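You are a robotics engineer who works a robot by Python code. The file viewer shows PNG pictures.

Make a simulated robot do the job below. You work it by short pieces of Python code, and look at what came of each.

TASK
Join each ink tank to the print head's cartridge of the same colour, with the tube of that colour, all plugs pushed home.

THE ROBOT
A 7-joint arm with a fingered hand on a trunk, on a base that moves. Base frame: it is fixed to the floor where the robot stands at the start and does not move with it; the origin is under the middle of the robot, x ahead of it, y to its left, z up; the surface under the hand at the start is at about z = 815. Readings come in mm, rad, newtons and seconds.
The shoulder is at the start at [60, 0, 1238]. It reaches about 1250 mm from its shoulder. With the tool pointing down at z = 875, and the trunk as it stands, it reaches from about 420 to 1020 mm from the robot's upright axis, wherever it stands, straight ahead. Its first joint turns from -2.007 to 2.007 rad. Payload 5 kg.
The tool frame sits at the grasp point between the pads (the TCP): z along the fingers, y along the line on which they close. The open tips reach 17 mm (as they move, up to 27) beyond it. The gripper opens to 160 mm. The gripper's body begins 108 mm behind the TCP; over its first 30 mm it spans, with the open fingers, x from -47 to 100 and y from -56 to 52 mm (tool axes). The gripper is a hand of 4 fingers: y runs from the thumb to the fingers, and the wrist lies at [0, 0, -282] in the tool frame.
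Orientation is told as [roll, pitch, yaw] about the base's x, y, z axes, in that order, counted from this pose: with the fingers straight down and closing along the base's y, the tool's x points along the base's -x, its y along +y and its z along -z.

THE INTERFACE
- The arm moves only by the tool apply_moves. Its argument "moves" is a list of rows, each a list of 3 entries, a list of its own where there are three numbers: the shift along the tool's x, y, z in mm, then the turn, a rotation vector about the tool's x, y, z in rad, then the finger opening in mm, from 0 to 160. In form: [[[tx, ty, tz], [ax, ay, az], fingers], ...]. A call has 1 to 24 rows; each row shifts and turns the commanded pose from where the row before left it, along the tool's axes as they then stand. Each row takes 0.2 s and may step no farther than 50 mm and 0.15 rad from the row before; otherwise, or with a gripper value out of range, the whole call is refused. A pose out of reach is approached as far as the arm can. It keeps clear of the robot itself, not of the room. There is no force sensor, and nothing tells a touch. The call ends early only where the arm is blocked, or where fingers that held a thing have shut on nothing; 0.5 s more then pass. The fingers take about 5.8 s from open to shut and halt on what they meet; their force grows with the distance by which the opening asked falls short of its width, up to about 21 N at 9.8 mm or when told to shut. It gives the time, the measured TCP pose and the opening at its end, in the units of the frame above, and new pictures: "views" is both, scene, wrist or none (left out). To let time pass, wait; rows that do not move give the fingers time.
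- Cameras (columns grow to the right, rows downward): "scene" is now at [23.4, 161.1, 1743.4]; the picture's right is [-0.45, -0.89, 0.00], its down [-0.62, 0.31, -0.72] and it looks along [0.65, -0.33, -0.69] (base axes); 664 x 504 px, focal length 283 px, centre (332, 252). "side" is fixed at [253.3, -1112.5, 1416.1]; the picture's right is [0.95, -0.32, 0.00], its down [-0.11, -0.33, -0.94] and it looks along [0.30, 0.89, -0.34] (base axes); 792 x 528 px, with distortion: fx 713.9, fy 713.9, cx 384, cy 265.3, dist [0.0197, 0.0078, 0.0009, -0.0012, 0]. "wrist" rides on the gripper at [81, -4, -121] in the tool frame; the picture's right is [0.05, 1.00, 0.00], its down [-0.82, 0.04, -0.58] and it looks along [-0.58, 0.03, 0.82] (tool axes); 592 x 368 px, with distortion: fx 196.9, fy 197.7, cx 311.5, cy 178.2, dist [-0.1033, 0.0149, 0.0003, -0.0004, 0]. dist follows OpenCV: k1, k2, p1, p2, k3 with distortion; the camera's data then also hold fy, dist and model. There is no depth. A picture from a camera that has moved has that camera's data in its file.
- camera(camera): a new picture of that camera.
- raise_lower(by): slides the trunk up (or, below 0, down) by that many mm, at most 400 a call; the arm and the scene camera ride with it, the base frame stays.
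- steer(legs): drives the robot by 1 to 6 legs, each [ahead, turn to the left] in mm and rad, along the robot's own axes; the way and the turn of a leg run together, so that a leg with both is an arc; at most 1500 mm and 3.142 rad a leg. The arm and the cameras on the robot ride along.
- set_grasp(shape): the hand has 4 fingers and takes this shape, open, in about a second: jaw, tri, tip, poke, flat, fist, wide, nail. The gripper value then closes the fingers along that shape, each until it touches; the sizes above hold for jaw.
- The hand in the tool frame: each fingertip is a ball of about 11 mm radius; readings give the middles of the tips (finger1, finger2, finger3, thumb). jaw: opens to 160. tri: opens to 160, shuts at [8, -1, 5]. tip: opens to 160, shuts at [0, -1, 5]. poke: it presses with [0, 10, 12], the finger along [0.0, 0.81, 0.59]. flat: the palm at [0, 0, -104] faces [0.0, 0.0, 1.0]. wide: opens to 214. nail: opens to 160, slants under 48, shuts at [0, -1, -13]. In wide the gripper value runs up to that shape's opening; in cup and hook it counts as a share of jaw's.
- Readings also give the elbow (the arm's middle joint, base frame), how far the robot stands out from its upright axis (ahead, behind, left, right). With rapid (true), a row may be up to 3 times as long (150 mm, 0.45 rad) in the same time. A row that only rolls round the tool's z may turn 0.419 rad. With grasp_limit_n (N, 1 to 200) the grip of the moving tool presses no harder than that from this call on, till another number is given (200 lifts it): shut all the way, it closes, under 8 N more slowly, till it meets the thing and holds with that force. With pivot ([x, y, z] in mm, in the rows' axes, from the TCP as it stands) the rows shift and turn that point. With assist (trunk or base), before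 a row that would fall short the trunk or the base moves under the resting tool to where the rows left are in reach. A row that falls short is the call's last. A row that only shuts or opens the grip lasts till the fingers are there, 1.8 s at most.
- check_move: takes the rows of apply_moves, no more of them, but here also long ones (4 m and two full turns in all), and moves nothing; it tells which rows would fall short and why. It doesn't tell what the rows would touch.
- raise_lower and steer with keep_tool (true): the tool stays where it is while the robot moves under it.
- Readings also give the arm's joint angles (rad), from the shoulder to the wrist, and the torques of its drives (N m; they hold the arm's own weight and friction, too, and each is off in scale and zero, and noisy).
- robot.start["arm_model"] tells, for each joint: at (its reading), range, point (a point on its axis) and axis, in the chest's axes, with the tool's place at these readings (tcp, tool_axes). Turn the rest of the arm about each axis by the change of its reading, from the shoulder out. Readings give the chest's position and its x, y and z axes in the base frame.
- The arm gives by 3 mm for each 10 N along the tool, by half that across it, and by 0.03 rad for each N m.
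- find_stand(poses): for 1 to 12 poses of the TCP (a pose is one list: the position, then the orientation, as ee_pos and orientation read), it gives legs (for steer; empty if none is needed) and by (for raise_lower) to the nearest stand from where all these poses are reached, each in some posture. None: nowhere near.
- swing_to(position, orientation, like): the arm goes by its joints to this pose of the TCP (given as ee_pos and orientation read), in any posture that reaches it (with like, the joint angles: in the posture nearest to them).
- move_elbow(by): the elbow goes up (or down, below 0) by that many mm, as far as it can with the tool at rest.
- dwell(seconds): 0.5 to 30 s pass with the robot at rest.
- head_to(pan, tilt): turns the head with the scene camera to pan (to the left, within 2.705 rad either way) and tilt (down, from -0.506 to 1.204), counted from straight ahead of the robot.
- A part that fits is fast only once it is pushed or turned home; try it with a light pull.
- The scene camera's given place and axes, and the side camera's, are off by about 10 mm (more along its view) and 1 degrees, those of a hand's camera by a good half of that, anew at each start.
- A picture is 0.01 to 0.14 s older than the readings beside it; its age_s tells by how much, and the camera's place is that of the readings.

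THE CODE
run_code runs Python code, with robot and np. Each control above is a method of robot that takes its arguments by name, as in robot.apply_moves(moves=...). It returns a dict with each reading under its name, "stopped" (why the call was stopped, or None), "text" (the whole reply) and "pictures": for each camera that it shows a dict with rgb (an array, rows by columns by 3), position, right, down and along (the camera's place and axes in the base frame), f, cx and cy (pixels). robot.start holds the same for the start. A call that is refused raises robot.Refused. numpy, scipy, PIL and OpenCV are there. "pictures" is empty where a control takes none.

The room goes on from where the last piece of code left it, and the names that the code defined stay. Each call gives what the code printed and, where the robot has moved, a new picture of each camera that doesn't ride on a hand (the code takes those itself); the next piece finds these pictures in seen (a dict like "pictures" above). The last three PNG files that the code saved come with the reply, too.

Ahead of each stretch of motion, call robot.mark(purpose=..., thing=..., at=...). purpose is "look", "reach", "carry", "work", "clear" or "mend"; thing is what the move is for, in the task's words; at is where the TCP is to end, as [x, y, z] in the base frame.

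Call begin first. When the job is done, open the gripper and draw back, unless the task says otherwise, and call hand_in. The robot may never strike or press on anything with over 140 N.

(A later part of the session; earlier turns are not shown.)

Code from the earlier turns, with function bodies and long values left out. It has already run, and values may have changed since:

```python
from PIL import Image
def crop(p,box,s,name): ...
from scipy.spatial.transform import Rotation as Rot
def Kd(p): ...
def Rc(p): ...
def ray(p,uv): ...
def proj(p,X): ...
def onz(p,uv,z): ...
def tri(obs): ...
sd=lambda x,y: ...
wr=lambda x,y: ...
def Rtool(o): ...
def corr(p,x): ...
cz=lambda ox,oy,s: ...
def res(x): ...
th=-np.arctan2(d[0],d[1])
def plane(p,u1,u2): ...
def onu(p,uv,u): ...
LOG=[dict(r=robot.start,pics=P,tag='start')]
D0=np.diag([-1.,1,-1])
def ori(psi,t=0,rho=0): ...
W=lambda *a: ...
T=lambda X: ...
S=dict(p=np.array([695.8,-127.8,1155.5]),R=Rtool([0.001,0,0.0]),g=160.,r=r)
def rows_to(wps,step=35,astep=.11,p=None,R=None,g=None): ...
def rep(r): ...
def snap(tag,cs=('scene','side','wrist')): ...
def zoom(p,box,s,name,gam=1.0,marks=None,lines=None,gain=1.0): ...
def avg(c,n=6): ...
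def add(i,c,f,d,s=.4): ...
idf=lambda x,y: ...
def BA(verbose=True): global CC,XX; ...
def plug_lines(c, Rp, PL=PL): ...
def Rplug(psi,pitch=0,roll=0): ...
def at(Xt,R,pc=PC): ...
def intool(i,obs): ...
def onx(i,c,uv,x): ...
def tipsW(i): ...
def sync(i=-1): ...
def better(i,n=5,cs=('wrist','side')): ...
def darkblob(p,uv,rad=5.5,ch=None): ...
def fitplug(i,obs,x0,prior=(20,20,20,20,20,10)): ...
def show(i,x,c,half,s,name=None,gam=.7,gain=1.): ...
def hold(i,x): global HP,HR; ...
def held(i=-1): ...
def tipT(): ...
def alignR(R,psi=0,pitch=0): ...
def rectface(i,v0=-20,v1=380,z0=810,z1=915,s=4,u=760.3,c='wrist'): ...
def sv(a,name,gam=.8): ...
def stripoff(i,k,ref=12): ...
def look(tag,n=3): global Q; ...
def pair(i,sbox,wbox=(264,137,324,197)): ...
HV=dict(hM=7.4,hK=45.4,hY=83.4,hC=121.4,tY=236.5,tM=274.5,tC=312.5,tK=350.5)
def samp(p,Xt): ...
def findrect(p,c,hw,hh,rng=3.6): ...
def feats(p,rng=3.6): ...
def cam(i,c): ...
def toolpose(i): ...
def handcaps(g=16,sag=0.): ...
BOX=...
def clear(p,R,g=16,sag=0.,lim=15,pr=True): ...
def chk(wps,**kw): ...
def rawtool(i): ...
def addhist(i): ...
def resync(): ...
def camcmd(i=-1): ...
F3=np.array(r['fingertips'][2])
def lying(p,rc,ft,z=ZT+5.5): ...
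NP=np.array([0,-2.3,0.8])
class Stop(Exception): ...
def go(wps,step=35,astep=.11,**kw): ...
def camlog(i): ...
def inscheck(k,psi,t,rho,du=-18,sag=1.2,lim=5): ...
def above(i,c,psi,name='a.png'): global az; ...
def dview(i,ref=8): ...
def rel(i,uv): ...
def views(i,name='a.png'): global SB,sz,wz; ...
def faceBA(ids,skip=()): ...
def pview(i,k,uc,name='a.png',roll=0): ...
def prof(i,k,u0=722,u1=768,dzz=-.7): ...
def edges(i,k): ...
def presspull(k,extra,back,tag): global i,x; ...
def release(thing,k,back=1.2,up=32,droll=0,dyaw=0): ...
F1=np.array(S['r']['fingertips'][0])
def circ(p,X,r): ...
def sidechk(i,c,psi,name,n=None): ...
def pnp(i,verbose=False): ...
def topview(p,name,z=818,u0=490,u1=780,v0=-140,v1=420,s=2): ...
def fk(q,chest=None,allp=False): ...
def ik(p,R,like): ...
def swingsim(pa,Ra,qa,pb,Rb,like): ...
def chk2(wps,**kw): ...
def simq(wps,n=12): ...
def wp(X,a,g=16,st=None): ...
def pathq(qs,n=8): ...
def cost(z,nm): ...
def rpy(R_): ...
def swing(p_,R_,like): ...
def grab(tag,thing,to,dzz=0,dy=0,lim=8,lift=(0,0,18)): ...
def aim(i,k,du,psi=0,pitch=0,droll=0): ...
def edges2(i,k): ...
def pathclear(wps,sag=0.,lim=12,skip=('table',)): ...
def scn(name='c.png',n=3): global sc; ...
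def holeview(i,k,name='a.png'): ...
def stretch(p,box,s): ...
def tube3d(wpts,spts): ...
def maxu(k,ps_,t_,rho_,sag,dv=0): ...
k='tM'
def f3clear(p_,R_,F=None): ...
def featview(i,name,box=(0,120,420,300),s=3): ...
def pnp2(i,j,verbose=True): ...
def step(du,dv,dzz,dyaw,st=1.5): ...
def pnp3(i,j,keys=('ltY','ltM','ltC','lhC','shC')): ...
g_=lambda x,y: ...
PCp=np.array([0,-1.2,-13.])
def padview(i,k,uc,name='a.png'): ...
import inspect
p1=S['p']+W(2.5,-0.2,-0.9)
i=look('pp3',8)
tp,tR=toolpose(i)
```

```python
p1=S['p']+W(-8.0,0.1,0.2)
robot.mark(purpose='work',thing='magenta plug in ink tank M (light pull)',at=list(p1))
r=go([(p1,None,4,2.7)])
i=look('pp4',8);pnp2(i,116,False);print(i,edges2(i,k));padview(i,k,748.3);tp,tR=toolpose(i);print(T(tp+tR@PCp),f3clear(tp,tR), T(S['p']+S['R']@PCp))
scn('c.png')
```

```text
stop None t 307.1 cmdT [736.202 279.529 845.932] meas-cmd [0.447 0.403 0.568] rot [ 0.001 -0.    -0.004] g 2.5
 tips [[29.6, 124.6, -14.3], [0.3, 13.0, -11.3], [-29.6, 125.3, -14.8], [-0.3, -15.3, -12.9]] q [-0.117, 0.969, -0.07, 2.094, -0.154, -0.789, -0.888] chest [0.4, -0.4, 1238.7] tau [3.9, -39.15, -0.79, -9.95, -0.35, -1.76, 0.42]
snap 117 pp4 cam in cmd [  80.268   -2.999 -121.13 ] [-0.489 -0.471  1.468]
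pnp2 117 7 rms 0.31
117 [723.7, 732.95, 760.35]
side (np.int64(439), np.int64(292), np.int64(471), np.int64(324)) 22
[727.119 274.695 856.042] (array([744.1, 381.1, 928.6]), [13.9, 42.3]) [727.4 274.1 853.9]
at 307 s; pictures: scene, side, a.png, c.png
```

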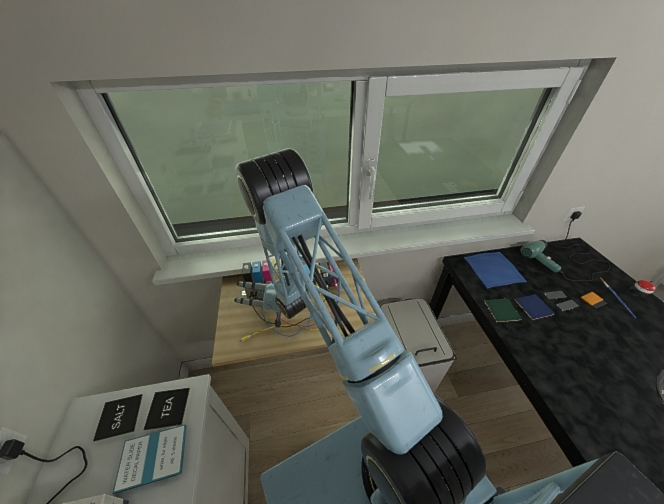

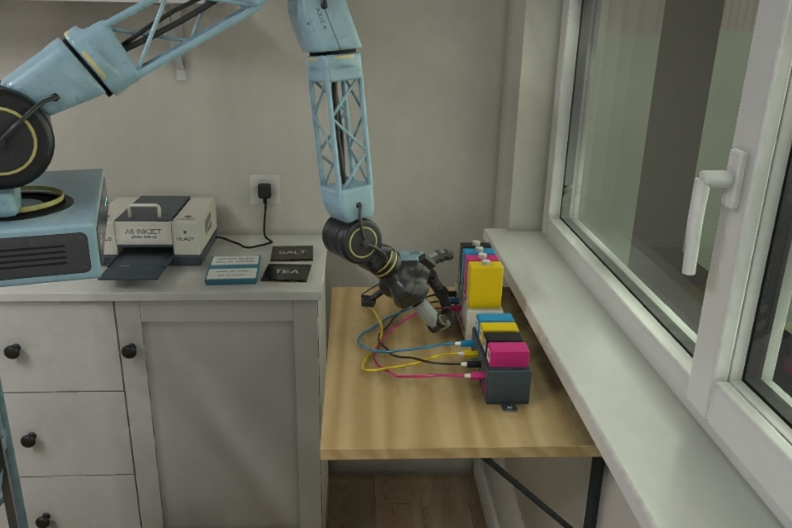

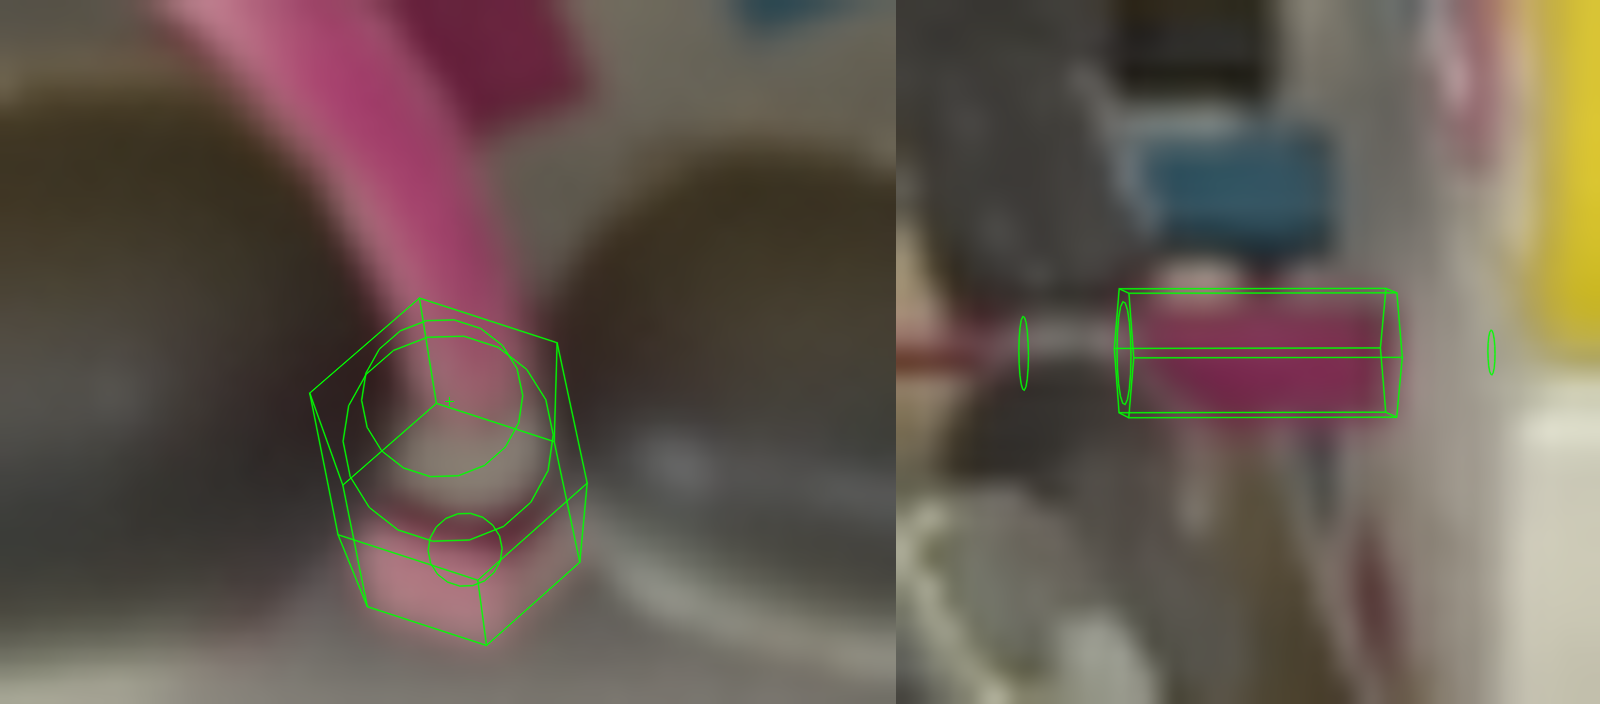

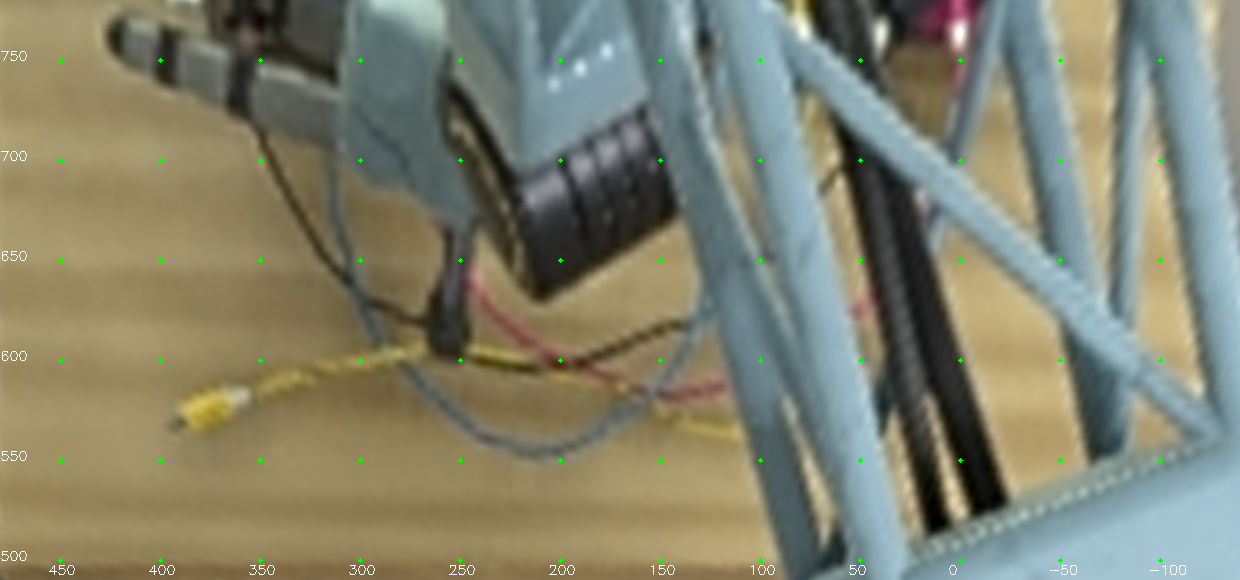

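```python
print(NP,PCp,F1,F3)
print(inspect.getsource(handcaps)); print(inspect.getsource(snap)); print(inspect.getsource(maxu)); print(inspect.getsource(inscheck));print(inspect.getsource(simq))
print(LOG[-1].keys())
for j in range(60,len(LOG)):
    L=LOG[j]
    r_=L.get('r')
    if r_ is not None: print(j,L.get('tag'),L.get('g'),r_.get('opening',r_.get('gripper')),np.array(r_['fingertips']).round(1).tolist())
```

```text
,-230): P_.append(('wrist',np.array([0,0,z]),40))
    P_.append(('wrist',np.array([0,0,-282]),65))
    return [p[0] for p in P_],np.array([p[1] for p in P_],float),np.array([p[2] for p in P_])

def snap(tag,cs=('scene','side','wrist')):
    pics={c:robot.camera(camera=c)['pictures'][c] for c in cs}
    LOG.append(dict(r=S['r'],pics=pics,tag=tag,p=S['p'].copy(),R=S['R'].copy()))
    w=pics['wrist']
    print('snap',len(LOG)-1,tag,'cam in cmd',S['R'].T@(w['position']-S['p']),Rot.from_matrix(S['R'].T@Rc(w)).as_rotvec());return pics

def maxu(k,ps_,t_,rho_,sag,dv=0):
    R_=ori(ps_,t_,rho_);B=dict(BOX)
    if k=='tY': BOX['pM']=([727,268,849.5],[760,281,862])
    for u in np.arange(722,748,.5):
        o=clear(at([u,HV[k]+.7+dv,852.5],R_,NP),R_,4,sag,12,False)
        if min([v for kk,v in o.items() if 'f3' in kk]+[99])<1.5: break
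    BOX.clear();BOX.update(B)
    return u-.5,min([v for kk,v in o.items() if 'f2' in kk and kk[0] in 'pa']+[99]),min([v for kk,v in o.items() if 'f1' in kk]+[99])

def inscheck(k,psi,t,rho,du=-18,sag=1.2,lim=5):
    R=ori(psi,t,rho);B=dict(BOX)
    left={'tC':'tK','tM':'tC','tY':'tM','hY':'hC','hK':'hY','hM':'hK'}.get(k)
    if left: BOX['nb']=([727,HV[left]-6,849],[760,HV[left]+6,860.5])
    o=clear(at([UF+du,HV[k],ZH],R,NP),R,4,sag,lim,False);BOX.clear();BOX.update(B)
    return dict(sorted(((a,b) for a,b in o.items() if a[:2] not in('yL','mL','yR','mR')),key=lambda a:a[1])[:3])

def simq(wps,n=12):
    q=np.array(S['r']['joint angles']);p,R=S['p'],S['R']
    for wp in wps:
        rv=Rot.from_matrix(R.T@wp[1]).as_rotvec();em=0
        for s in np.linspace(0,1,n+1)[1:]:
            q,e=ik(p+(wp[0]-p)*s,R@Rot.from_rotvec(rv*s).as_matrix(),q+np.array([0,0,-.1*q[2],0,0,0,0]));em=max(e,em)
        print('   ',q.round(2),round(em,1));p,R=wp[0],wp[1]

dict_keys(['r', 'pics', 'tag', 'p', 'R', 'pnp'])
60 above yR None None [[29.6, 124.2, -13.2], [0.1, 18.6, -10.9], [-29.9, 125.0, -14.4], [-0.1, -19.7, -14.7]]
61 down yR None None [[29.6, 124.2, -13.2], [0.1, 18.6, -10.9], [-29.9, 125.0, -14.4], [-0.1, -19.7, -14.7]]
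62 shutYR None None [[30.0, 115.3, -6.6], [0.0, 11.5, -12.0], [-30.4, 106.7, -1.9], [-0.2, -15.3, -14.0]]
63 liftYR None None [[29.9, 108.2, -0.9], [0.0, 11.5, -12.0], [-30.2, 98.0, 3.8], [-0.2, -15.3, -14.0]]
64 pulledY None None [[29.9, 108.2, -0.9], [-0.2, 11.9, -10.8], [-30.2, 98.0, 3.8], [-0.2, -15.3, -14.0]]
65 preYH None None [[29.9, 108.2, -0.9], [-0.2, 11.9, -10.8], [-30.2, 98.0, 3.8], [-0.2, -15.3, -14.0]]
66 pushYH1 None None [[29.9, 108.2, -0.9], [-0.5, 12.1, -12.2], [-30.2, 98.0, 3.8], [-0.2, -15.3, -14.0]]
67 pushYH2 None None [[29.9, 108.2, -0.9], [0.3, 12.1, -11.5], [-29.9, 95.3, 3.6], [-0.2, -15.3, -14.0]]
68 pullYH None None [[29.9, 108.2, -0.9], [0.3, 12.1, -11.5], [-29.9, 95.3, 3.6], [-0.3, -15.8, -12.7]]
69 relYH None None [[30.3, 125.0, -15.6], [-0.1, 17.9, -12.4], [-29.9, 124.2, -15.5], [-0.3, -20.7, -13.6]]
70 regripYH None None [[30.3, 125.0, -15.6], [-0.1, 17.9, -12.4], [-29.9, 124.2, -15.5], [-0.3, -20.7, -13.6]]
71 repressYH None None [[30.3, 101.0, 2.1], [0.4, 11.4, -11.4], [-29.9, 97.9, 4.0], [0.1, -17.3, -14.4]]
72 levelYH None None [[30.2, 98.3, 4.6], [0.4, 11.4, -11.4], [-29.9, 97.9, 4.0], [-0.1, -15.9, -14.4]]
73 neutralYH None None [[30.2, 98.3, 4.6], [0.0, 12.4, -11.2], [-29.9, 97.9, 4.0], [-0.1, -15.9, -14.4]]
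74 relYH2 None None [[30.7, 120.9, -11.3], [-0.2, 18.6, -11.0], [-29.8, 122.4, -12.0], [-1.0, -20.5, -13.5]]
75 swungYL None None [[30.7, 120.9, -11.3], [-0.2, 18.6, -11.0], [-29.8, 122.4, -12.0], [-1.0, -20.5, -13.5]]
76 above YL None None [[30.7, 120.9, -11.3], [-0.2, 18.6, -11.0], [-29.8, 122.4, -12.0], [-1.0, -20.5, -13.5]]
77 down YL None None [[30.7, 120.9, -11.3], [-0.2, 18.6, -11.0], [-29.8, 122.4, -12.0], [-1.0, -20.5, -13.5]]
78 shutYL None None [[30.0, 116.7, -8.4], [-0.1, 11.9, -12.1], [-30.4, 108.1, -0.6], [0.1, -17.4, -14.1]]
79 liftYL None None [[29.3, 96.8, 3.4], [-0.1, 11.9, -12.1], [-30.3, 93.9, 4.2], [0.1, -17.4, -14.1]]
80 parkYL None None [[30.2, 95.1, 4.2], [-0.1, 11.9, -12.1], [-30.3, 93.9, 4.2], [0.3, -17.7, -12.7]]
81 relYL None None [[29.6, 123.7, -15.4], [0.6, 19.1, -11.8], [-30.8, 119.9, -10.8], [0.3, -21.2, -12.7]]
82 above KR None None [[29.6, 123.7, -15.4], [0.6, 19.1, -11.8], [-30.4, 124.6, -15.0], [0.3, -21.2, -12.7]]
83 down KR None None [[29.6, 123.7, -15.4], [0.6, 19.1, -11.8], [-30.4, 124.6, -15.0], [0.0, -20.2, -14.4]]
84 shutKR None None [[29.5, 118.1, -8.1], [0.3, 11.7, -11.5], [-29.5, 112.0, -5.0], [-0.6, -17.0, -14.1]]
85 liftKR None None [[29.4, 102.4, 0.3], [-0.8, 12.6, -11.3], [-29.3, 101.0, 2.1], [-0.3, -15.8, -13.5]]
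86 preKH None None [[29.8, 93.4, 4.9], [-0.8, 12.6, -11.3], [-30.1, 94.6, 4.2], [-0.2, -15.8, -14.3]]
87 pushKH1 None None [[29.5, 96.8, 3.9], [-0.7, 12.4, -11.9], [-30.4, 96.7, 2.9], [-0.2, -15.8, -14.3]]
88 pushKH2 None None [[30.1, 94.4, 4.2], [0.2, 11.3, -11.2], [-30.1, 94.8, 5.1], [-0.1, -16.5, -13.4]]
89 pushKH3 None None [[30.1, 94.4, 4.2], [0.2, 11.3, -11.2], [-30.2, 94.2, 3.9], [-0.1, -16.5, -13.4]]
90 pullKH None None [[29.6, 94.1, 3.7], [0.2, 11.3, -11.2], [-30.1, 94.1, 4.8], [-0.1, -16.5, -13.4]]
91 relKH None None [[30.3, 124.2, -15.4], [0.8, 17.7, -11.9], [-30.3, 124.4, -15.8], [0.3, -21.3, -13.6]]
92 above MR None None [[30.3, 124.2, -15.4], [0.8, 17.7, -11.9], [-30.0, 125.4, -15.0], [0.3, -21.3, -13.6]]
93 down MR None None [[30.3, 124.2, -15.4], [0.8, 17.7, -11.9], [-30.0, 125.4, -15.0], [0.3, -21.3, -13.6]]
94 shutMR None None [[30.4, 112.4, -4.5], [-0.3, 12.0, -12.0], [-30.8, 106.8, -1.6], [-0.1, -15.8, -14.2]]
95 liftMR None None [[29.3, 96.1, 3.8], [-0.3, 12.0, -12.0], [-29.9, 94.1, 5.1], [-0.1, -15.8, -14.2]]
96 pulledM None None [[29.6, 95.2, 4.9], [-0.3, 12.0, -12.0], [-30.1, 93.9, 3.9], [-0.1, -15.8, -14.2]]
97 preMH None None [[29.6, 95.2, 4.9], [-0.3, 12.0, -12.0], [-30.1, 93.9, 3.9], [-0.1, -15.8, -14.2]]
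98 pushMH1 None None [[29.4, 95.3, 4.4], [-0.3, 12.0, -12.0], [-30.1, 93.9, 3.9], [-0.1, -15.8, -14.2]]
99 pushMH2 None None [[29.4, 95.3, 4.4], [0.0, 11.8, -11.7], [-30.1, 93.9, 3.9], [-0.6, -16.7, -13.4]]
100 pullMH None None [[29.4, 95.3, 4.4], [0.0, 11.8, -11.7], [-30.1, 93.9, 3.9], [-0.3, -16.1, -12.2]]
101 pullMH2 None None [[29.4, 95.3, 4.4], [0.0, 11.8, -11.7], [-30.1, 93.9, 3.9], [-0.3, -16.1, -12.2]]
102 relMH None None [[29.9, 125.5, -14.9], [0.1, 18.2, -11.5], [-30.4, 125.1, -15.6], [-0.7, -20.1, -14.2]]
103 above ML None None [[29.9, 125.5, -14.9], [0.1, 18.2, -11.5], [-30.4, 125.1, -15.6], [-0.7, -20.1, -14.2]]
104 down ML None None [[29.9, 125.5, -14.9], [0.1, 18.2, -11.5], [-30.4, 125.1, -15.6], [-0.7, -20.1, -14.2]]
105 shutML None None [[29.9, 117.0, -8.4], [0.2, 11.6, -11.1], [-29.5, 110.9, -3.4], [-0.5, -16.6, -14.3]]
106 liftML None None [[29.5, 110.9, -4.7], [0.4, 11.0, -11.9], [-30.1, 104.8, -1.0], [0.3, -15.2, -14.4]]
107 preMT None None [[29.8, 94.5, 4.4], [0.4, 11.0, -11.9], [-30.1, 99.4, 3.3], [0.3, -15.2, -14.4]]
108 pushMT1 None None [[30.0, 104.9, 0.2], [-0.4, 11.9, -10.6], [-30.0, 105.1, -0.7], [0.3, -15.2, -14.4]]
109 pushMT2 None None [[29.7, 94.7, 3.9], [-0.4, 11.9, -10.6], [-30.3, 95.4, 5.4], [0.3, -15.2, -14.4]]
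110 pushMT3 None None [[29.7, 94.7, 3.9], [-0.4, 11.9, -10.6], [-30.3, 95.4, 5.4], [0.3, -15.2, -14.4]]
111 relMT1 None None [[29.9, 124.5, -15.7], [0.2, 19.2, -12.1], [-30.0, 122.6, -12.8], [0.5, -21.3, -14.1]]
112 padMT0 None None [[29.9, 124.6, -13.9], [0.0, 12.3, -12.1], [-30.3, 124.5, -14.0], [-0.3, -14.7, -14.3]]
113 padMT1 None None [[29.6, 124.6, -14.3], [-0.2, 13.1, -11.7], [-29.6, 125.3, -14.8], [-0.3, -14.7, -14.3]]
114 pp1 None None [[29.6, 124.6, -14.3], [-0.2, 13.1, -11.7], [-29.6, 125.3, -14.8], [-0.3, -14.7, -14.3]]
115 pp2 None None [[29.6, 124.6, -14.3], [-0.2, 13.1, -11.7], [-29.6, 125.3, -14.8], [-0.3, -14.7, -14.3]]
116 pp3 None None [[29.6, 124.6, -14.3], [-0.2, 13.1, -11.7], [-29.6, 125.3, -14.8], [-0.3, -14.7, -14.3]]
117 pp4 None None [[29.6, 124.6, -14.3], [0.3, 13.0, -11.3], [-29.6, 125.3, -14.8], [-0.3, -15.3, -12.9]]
at 307 s; pictures: none, as the robot has not moved
```

```python
print(NP)
BOX['pM']=([727,268,849.5],[760,281,862.3])
c=np.array([572.5,379,821.]);psi=115.;d=np.array([np.cos(np.radians(psi)),np.sin(np.radians(psi)),0])
for t_,rho_ in ((33,5),(33,9),(33,13),(38,5),(38,9),(38,13),(38,16)):
    R_=ori(psi+11,t_,rho_);p_=at(c-9.6*d+[0,0,-3.4],R_,NP)
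    print(t_,rho_,[{a:b for a,b in clear(p_,R_,g_,s_,14,False).items()} for g_,s_ in ((16,0),(4,.6),(4,1.45))], T(p_+R_@[30,124,-14]).round(),T(p_+R_@[30,112,-5]).round(),T(p_+R_@[30,95,4]).round())
for j in (77,78,80,104,105,107):
    e=Rot.from_matrix(Rot.from_euler('z',-th).as_matrix()@LOG[j]['R']@D0.T).as_euler('ZXY',degrees=True);print(j,LOG[j]['tag'],e.round(1),T(LOG[j]['p']+LOG[j]['R']@NP).round(1))
```

```text
[ 0.  -2.3  0.8]
33 5 [{'table:f10': 0.7, 'table:th1': 1.1, 'table:f11': 13.4, 'table:th0': 0.5, 'table:f20': 4.1, 'table:f21': 11.1}, {'table:f10': -9.5, 'table:th1': 1.6, 'table:f11': 7.1, 'table:th0': 1.1, 'table:f20': 3.6, 'table:f21': 10.6}, {'table:f10': -19.8, 'table:th1': 1.6, 'table:f11': -1.8, 'table:th0': 1.1, 'table:f20': 3.6, 'table:f21': 10.6}] [494. 269. 825.] [500. 280. 816.] [511. 293. 807.]
33 9 [{'table:f10': 8.6, 'table:th1': -2.0, 'table:th0': -2.0, 'table:f20': 5.4}, {'table:f10': -1.4, 'table:th1': -1.1, 'table:th0': -1.1, 'table:f20': 4.5, 'table:f21': 13.1}, {'table:f10': -14.7, 'table:th1': -1.1, 'table:f11': 4.4, 'table:th0': -1.1, 'table:f20': 4.5, 'table:f21': 13.1}] [495. 270. 833.] [500. 280. 824.] [510. 293. 814.]
33 13 [{'table:th1': -5.1, 'table:th0': -5.1, 'table:f20': 6.7}, {'table:f10': 6.5, 'table:th1': -3.8, 'table:th0': -3.8, 'table:f20': 5.4}, {'table:f10': -7.7, 'table:th1': -3.8, 'table:f11': 10.5, 'table:th0': -3.8, 'table:f20': 5.4}] [496. 271. 842.] [501. 280. 832.] [510. 293. 821.]
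38 5 [{'table:f10': -1.4, 'table:th1': 0.1, 'table:f11': 9.5, 'table:th0': -0.2, 'table:f20': 3.5, 'table:f21': 10.1}, {'table:f10': -10.2, 'table:th1': 0.7, 'table:f11': 3.5, 'table:th0': 0.3, 'table:f20': 2.9, 'table:f21': 9.6}, {'table:f10': -20.9, 'table:th1': 0.7, 'table:f11': -4.9, 'table:th0': 0.3, 'table:f20': 2.9, 'table:f21': 9.6}] [494. 269. 822.] [499. 281. 814.] [509. 295. 805.]
38 9 [{'table:f10': 6.1, 'table:th1': -2.9, 'table:th0': -2.9, 'table:f20': 4.8, 'table:f21': 13.1, 'atC:palm': 13.6}, {'table:f10': -3.9, 'table:th1': -2.0, 'table:f11': 10.6, 'table:th0': -2.0, 'table:f20': 3.9, 'table:f21': 12.2, 'atC:palm': 13.6}, {'table:f10': -16.4, 'table:th1': -2.0, 'table:f11': 1.3, 'table:th0': -2.0, 'table:f20': 3.9, 'table:f21': 12.2, 'atC:palm': 13.6}] [494. 270. 831.] [499. 281. 822.] [509. 294. 812.]
38 13 [{'table:th1': -6.1, 'table:th0': -6.1, 'table:f20': 6.1, 'atC:palm': 9.1}, {'table:f10': 4.2, 'table:th1': -4.7, 'table:th0': -4.7, 'table:f20': 4.7, 'atC:palm': 9.1}, {'table:f10': -9.5, 'table:th1': -4.7, 'table:f11': 7.5, 'table:th0': -4.7, 'table:f20': 4.7, 'atC:palm': 9.1}] [495. 271. 839.] [500. 281. 830.] [509. 294. 819.]
38 16 [{'table:th2': 12.6, 'table:th1': -8.4, 'table:th0': -8.4, 'table:f20': 7.0, 'tanks:wrist': 8.2, 'atC:palm': 6.1}, {'table:th2': 13.6, 'table:f10': 10.1, 'table:th1': -6.8, 'table:th0': -6.8, 'table:f20': 5.3, 'tanks:wrist': 8.2, 'atC:palm': 6.1}, {'table:th2': 13.6, 'table:f10': -4.2, 'table:th1': -6.8, 'table:f11': 12.1, 'table:th0': -6.8, 'table:f20': 5.3, 'tanks:wrist': 8.2, 'atC:palm': 6.1}] [496. 271. 846.] [501. 281. 836.] [509. 294. 824.]
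77 down YL [102.6   5.5 -33. ] [646.5 284.1 818.4]
78 shutYL [102.6   5.5 -33. ] [646.5 284.1 818.2]
80 parkYL [103.    5.5 -33. ] [565.  385.  818.8]
104 down ML [ 67.4   5.8 -30. ] [684.8 285.9 818.3]
105 shutML [ 67.4   5.8 -30. ] [684.8 285.9 817.2]
107 preMT [  6.  15. -30.] [713.  271.5 852. ]
at 307 s; pictures: none, as the robot has not moved
```

```python
R1=S['R'].copy();p1=S['p']+W(-2,0,0)
u_=T(-R1[:,2]);u_[0]=0;u_/=np.linalg.norm(u_);p2=p1+W(u_*36+[-10,0,0])
rel=[(p1,None,16,.5),(p2,R1,16,9)]
Rp=ori(psi+11,34,5.5)
app=[wp([685,278,900],(22,38,15),16,22),wp([625,325,892],(72,35,8),16,25),(at(c-14*d+[0,0,48],Rp,NP),ori(psi+3,34,5.5),16,22),(at(c-14*d+[0,0,30],Rp,NP),Rp,16,10)]
print(T(p2+R1@NP))
print(pathclear(rel+app,0,14));print(chk2(rel+app));simq([(w[0],R1 if w[1] is None else w[1]) for w in rel+app])
```

```text
[724.838 261.298 876.478]
[734. 280. 846.] {'pC:f20': -1.8, 'pM:th0': 0.3, 'pM:f20': 0.7, 'atC:f20': 2.2, 'pC:f21': 5.0, 'atC:f21': 7.0, 'table:th1': 10.1, 'table:th0': 10.1, 'tanks:f30': 13.5}
[724. 263. 878.] {'pM:f20': -0.4, 'pC:f20': 1.0, 'pM:th0': 1.1, 'atC:f20': 4.5, 'pC:f21': 7.8, 'atC:f21': 9.0, 'table:th1': 12.2, 'table:th0': 12.2}
[684. 280. 901.] {}
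[623. 325. 893.] {}
[577. 365. 870.] {}
[577. 365. 852.] {}
-1.8
every row is in reach
    [-0.1   0.97 -0.05  2.1  -0.15 -0.79 -0.91] 0.0
    [-0.06  0.9  -0.04  2.16 -0.17 -0.78 -0.92] 0.0
    [-0.01  0.78 -0.01  2.18 -0.53 -0.55 -1.01] 0.0
    [ 0.07  0.81  0.06  2.04 -1.64 -0.54 -0.82] 0.0
    [-0.1   0.92 -0.04  1.8  -2.26 -0.83 -0.86] 0.0
    [-0.1   0.97 -0.04  1.73 -2.36 -0.88 -0.89] 0.0
at 307 s; pictures: scene, side
```

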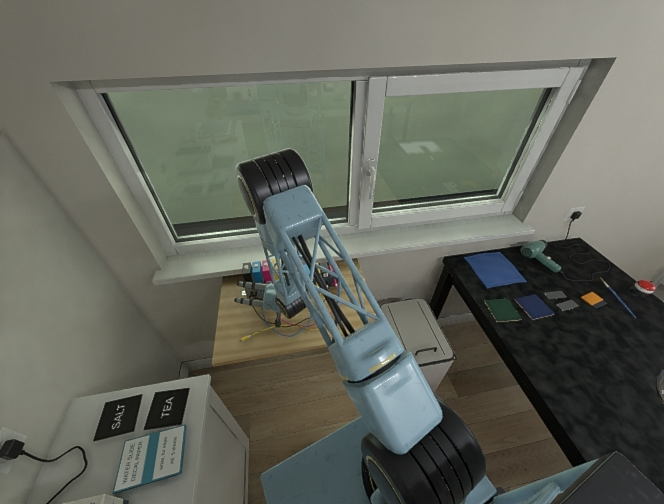

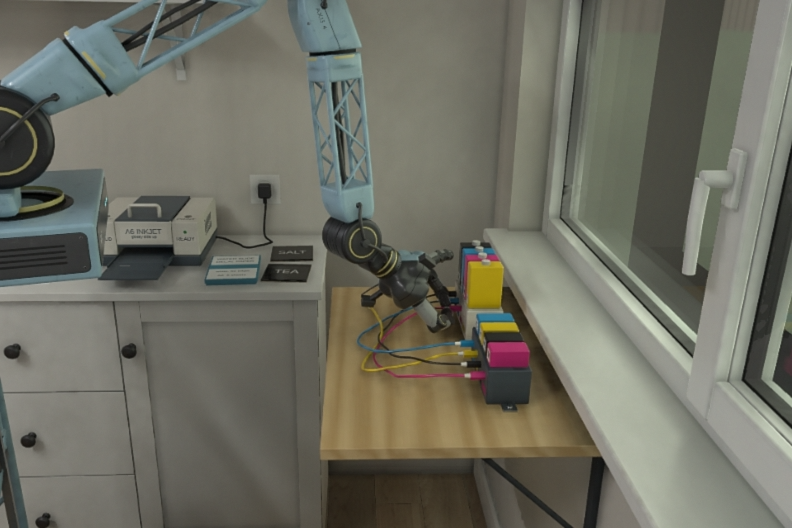

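```python
p1=S['p']+W(u_*2.5+[-2.5,0,0]);p2=p1+W(u_*34+[-12,0,0])
rel=[(p1,None,13,1.2),(p2,R1,13,9)]
print(pathclear(rel,0,6))
robot.mark(purpose='clear',thing='magenta plug in ink tank M',at=list(p2))
r=go(rel)
i=look('relMT2',5);print(edges2(i,'tM'));pview(i,'tM',748.3,roll=40,name='b.png')
```

```text
[734. 278. 848.] {'pM:f20': -1.5, 'pC:f20': -1.4, 'pM:th0': -1.1, 'atC:f20': 2.7, 'pC:f21': 4.5}
[722. 263. 878.] {'pM:f20': -1.8, 'pM:th0': 0.9, 'pC:f20': 3.8}
-1.8
stop None t 309.2 cmdT [721.702 262.886 878.417] meas-cmd [ 0.314 -0.4    0.983] rot [ 0.    -0.001 -0.002] g 12.9
 tips [[29.6, 124.6, -14.3], [0.0, 16.8, -12.3], [-29.6, 125.3, -14.8], [-0.5, -18.9, -13.8]] q [-0.101, 0.892, -0.077, 2.169, -0.182, -0.787, -0.883] chest [0.6, -0.3, 1238.7] tau [3.28, -37.6, -0.02, -8.51, -0.06, -1.64, 0.18]
snap 118 relMT2 cam in cmd [  80.155   -3.471 -120.891] [-0.489 -0.47   1.469]
[723.2, 737.0, 760.15]
wrist (np.int64(277), np.int64(121), np.int64(321), np.int64(165)) 16
side (np.int64(439), np.int64(292), np.int64(471), np.int64(324)) 22
at 309 s; pictures: scene, side, b.png
```

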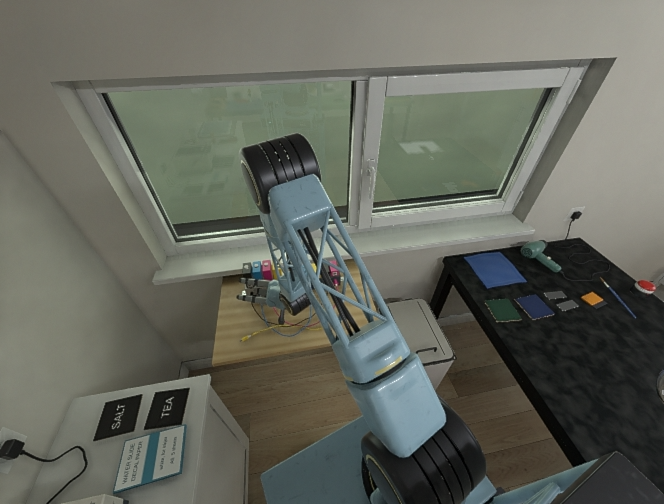

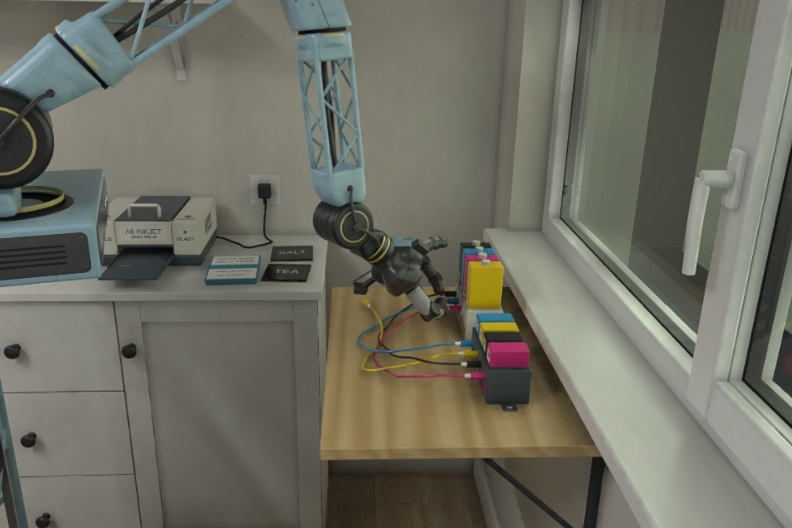

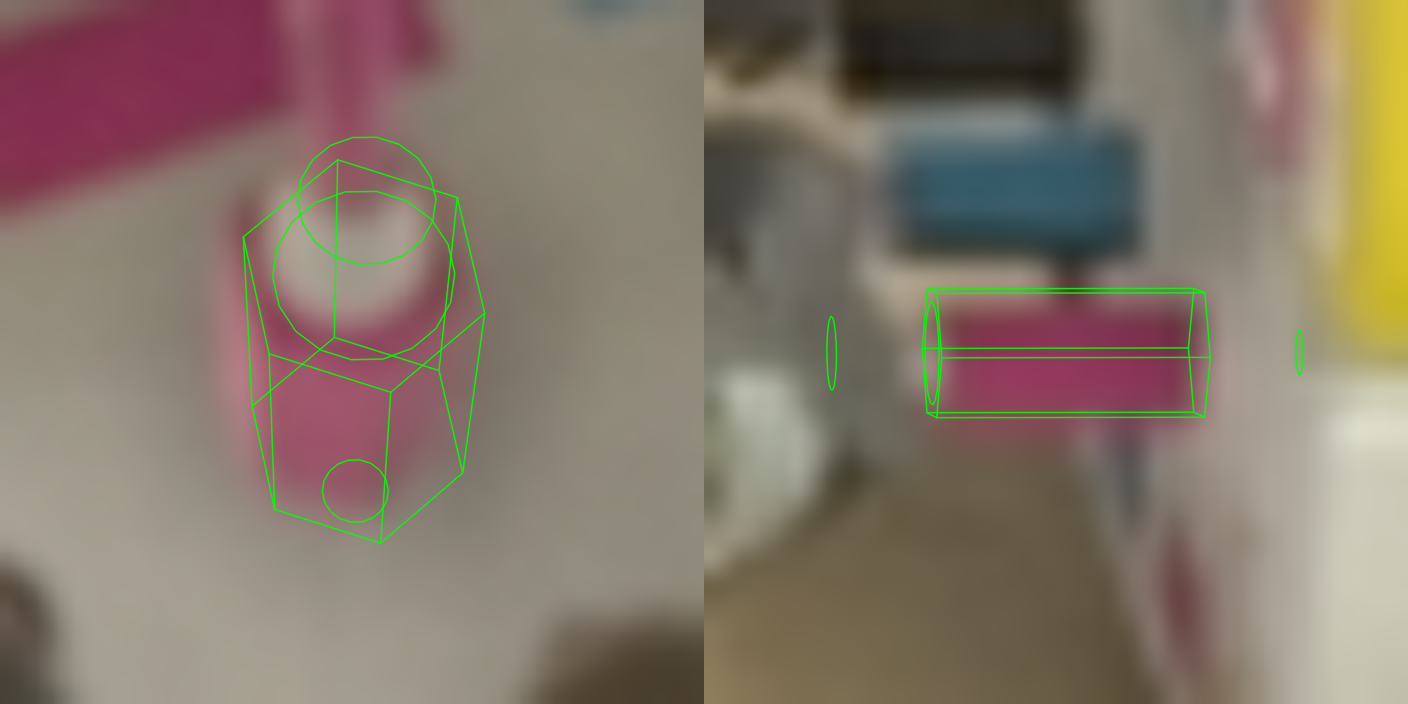

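```python
pnp2(118,117,True)
Image.fromarray(zoom(LOG[118]['pics']['wrist'],(180,60,420,260),5,None,.5,gain=1.3)).save('b.png')
print(pathclear(app,0,14),chk2(app))
robot.mark(purpose='reach',thing='yellow tube, tank-end plug',at=list(at(c-9.6*d+[0,0,-3],Rp,NP)))
r=go(app)
i=look('above YT',2);addhist(i);resync();above(i,c,psi)
```

```text
pnp2 118 9 rms 0.34
{'shC': [0.78, 0.43], 'stY': [0.08, 0.07], 'ltY': [0.08, 0.01], 'stM': [-0.23, 0.04], 'stC': [0.02, -0.15], 'ltK': [-0.44, 0.09], 'lhM': [0.02, -0.27], 'lhK': [-0.81, 0.12], 'stK': [0.32, -0.36]}
[684. 280. 901.] {}
[623. 325. 893.] {}
[577. 365. 870.] {}
[577. 365. 852.] {}
99 every row is in reach
stop None t 314.1 cmdT [576.879 364.641 851.881] meas-cmd [ 1.284 -0.172  1.219] rot [0.003 0.003 0.002] g 15.9
 tips [[29.6, 124.6, -14.3], [0.6, 18.9, -11.3], [-29.6, 125.3, -14.8], [0.4, -21.5, -14.2]] q [-0.11, 0.976, -0.051, 1.724, -2.349, -0.892, -0.895] chest [0.5, -0.4, 1238.2] tau [3.21, -42.79, -0.26, -10.72, 0.19, -0.94, 0.31]
snap 119 above YT cam in cmd [  82.312   -4.698 -122.375] [-0.494 -0.465  1.464]
resync [ 0.08  -0.062  0.127] [0. 0. 0.] rms 0.73
at 314 s; pictures: scene, side, b.png, a.png
```

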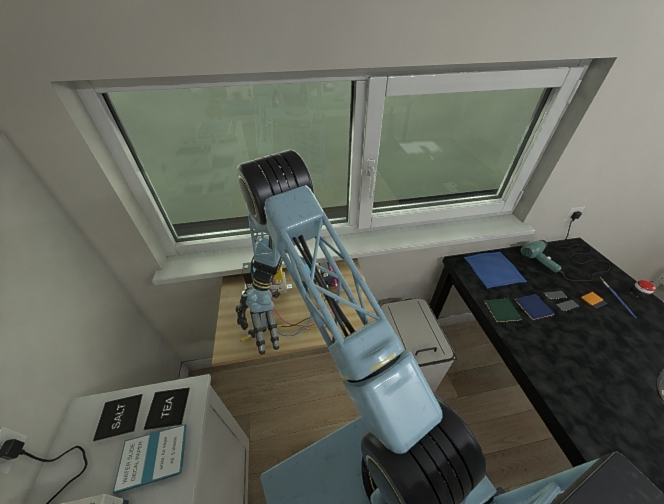

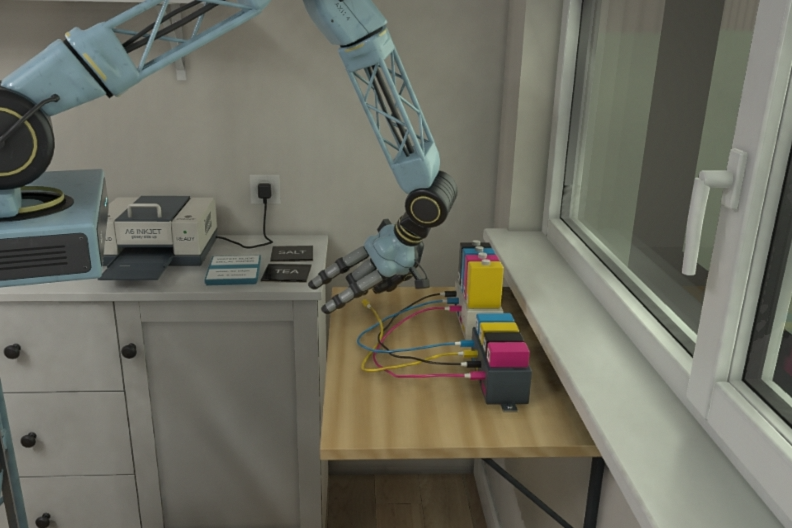

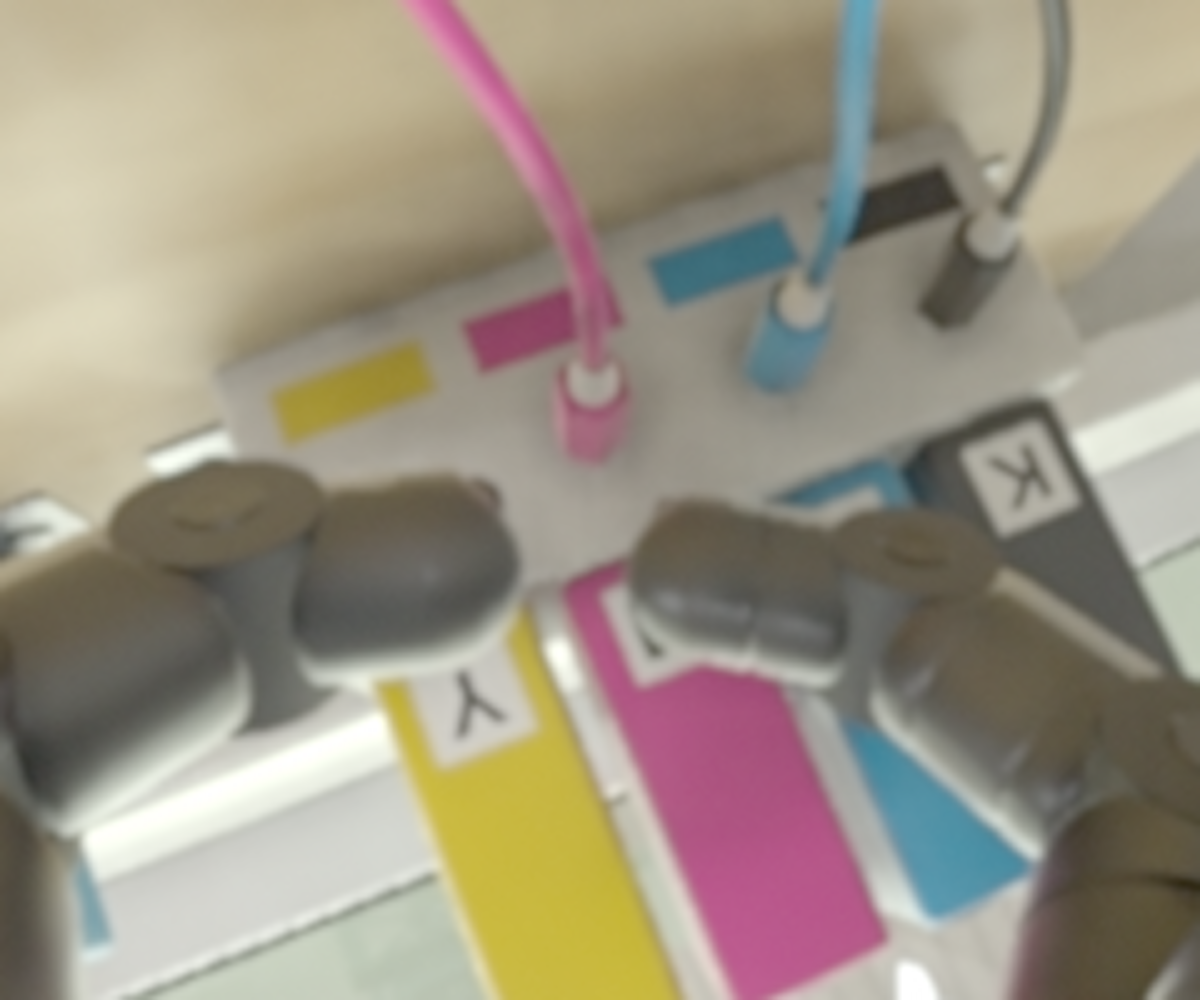

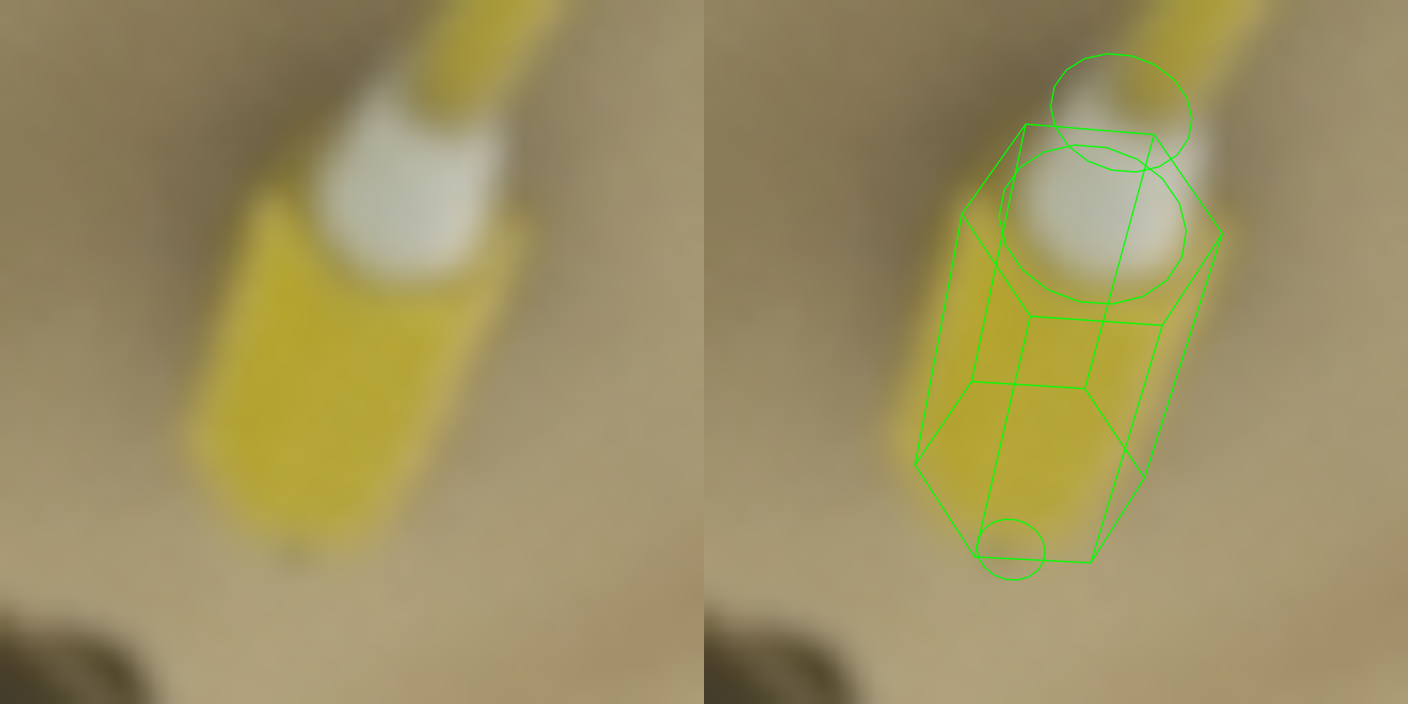

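```python
pA=camcmd(i);uvA=az(394,208);c,psi,d=lying(pA,uvA,az(311,544))
above(i,c,psi)
for kk in HV: print(kk,edges2(i,kk))
for a_ in ((8,34,15),(10,34,15),(12,34,15),(10,37,15),(12,37,15),(10,34,20),(10,34,10)):
    print(a_,[maxu('tY',*a_,s_) for s_ in (.8,1.45)])
```

```text
lying [573.635 377.918 821.   ] 112.0687274717157 23.76588629288966
hM [726.15, 735.8, 759.35]
hK [725.8, 735.7, 759.4]
hY [726.2, 735.1, 760.3]
hC [726.05, 736.15, 757.55]
tY [731.0, 732.05, 761.0]
tM [726.75, 736.45, 760.15]
tC [726.95, 736.05, 759.9]
tK [726.2, 736.35, 760.4]
(8, 34, 15) [(np.float64(742.5), 2.8, 99), (np.float64(735.5), 3.4, 1.4)]
(10, 34, 15) [(np.float64(746.0), 3.1, 99), (np.float64(739.0), 3.1, 0.3)]
(12, 34, 15) [(np.float64(747.0), 3.3, 11.7), (np.float64(742.0), 3.3, -0.8)]
(10, 37, 15) [(np.float64(747.0), 2.6, 11.8), (np.float64(739.5), 2.7, -0.3)]
(12, 37, 15) [(np.float64(747.0), 2.8, 10.7), (np.float64(742.5), 2.8, -1.5)]
(10, 34, 20) [(np.float64(745.5), 5.9, 99), (np.float64(738.5), 6.0, 5.2)]
(10, 34, 10) [(np.float64(746.5), 0.1, 7.6), (np.float64(736.5), 0.9, -4.1)]
at 314 s; pictures: a.png
```

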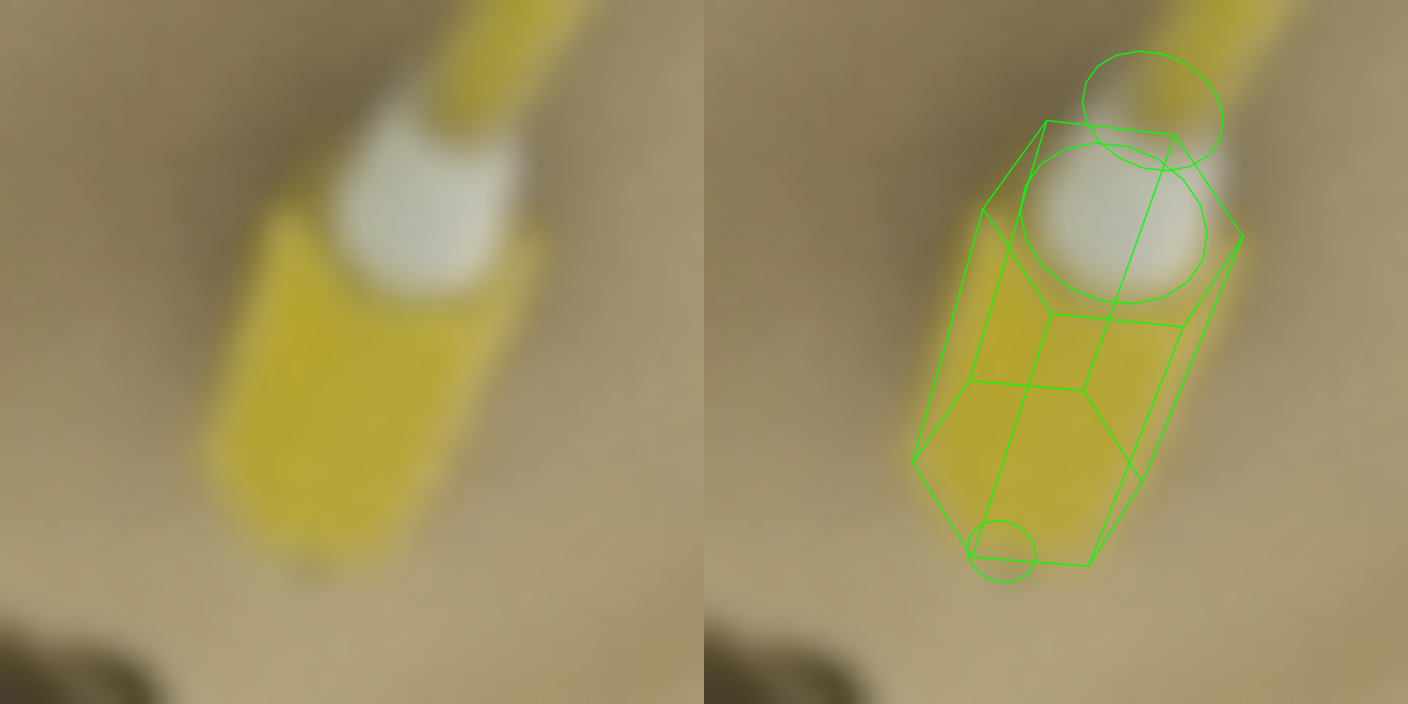

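```python
k='tY'
Rp=ori(psi+11,34,5.5)
wps=[(at(c-12*d+[0,0,10],Rp,NP),Rp,16,10),(at(c-9.6*d+[0,0,-2.6],Rp,NP),Rp,16,5)]
robot.mark(purpose='reach',thing='yellow tube, tank-end plug',at=list(wps[-1][0]))
r=go(wps)
i=look('down YT',2);addhist(i);dview(i,47)
Image.fromarray(np.hstack([zoom(LOG[j]['pics']['wrist'],(270,143,320,187),14,None,.7,gain=1.4) for j in (104,77)])).save('b.png')
```

```text
stop None t 315.7 cmdT [575.621 367.432 819.281] meas-cmd [ 1.011 -0.907  0.219] rot [0.003 0.002 0.005] g 15.9
 tips [[29.6, 124.6, -14.3], [0.6, 18.9, -11.3], [-29.6, 125.3, -14.8], [0.4, -21.5, -14.2]] q [-0.089, 1.023, -0.021, 1.724, -2.311, -0.831, -0.901] chest [1.0, 0.6, 1238.0] tau [2.6, -41.2, 1.46, -11.72, 0.26, -0.96, 0.18]
snap 120 down YT cam in cmd [  81.592   -4.828 -122.874] [-0.494 -0.466  1.466]
at 316 s; pictures: scene, side, a.png, b.png
```

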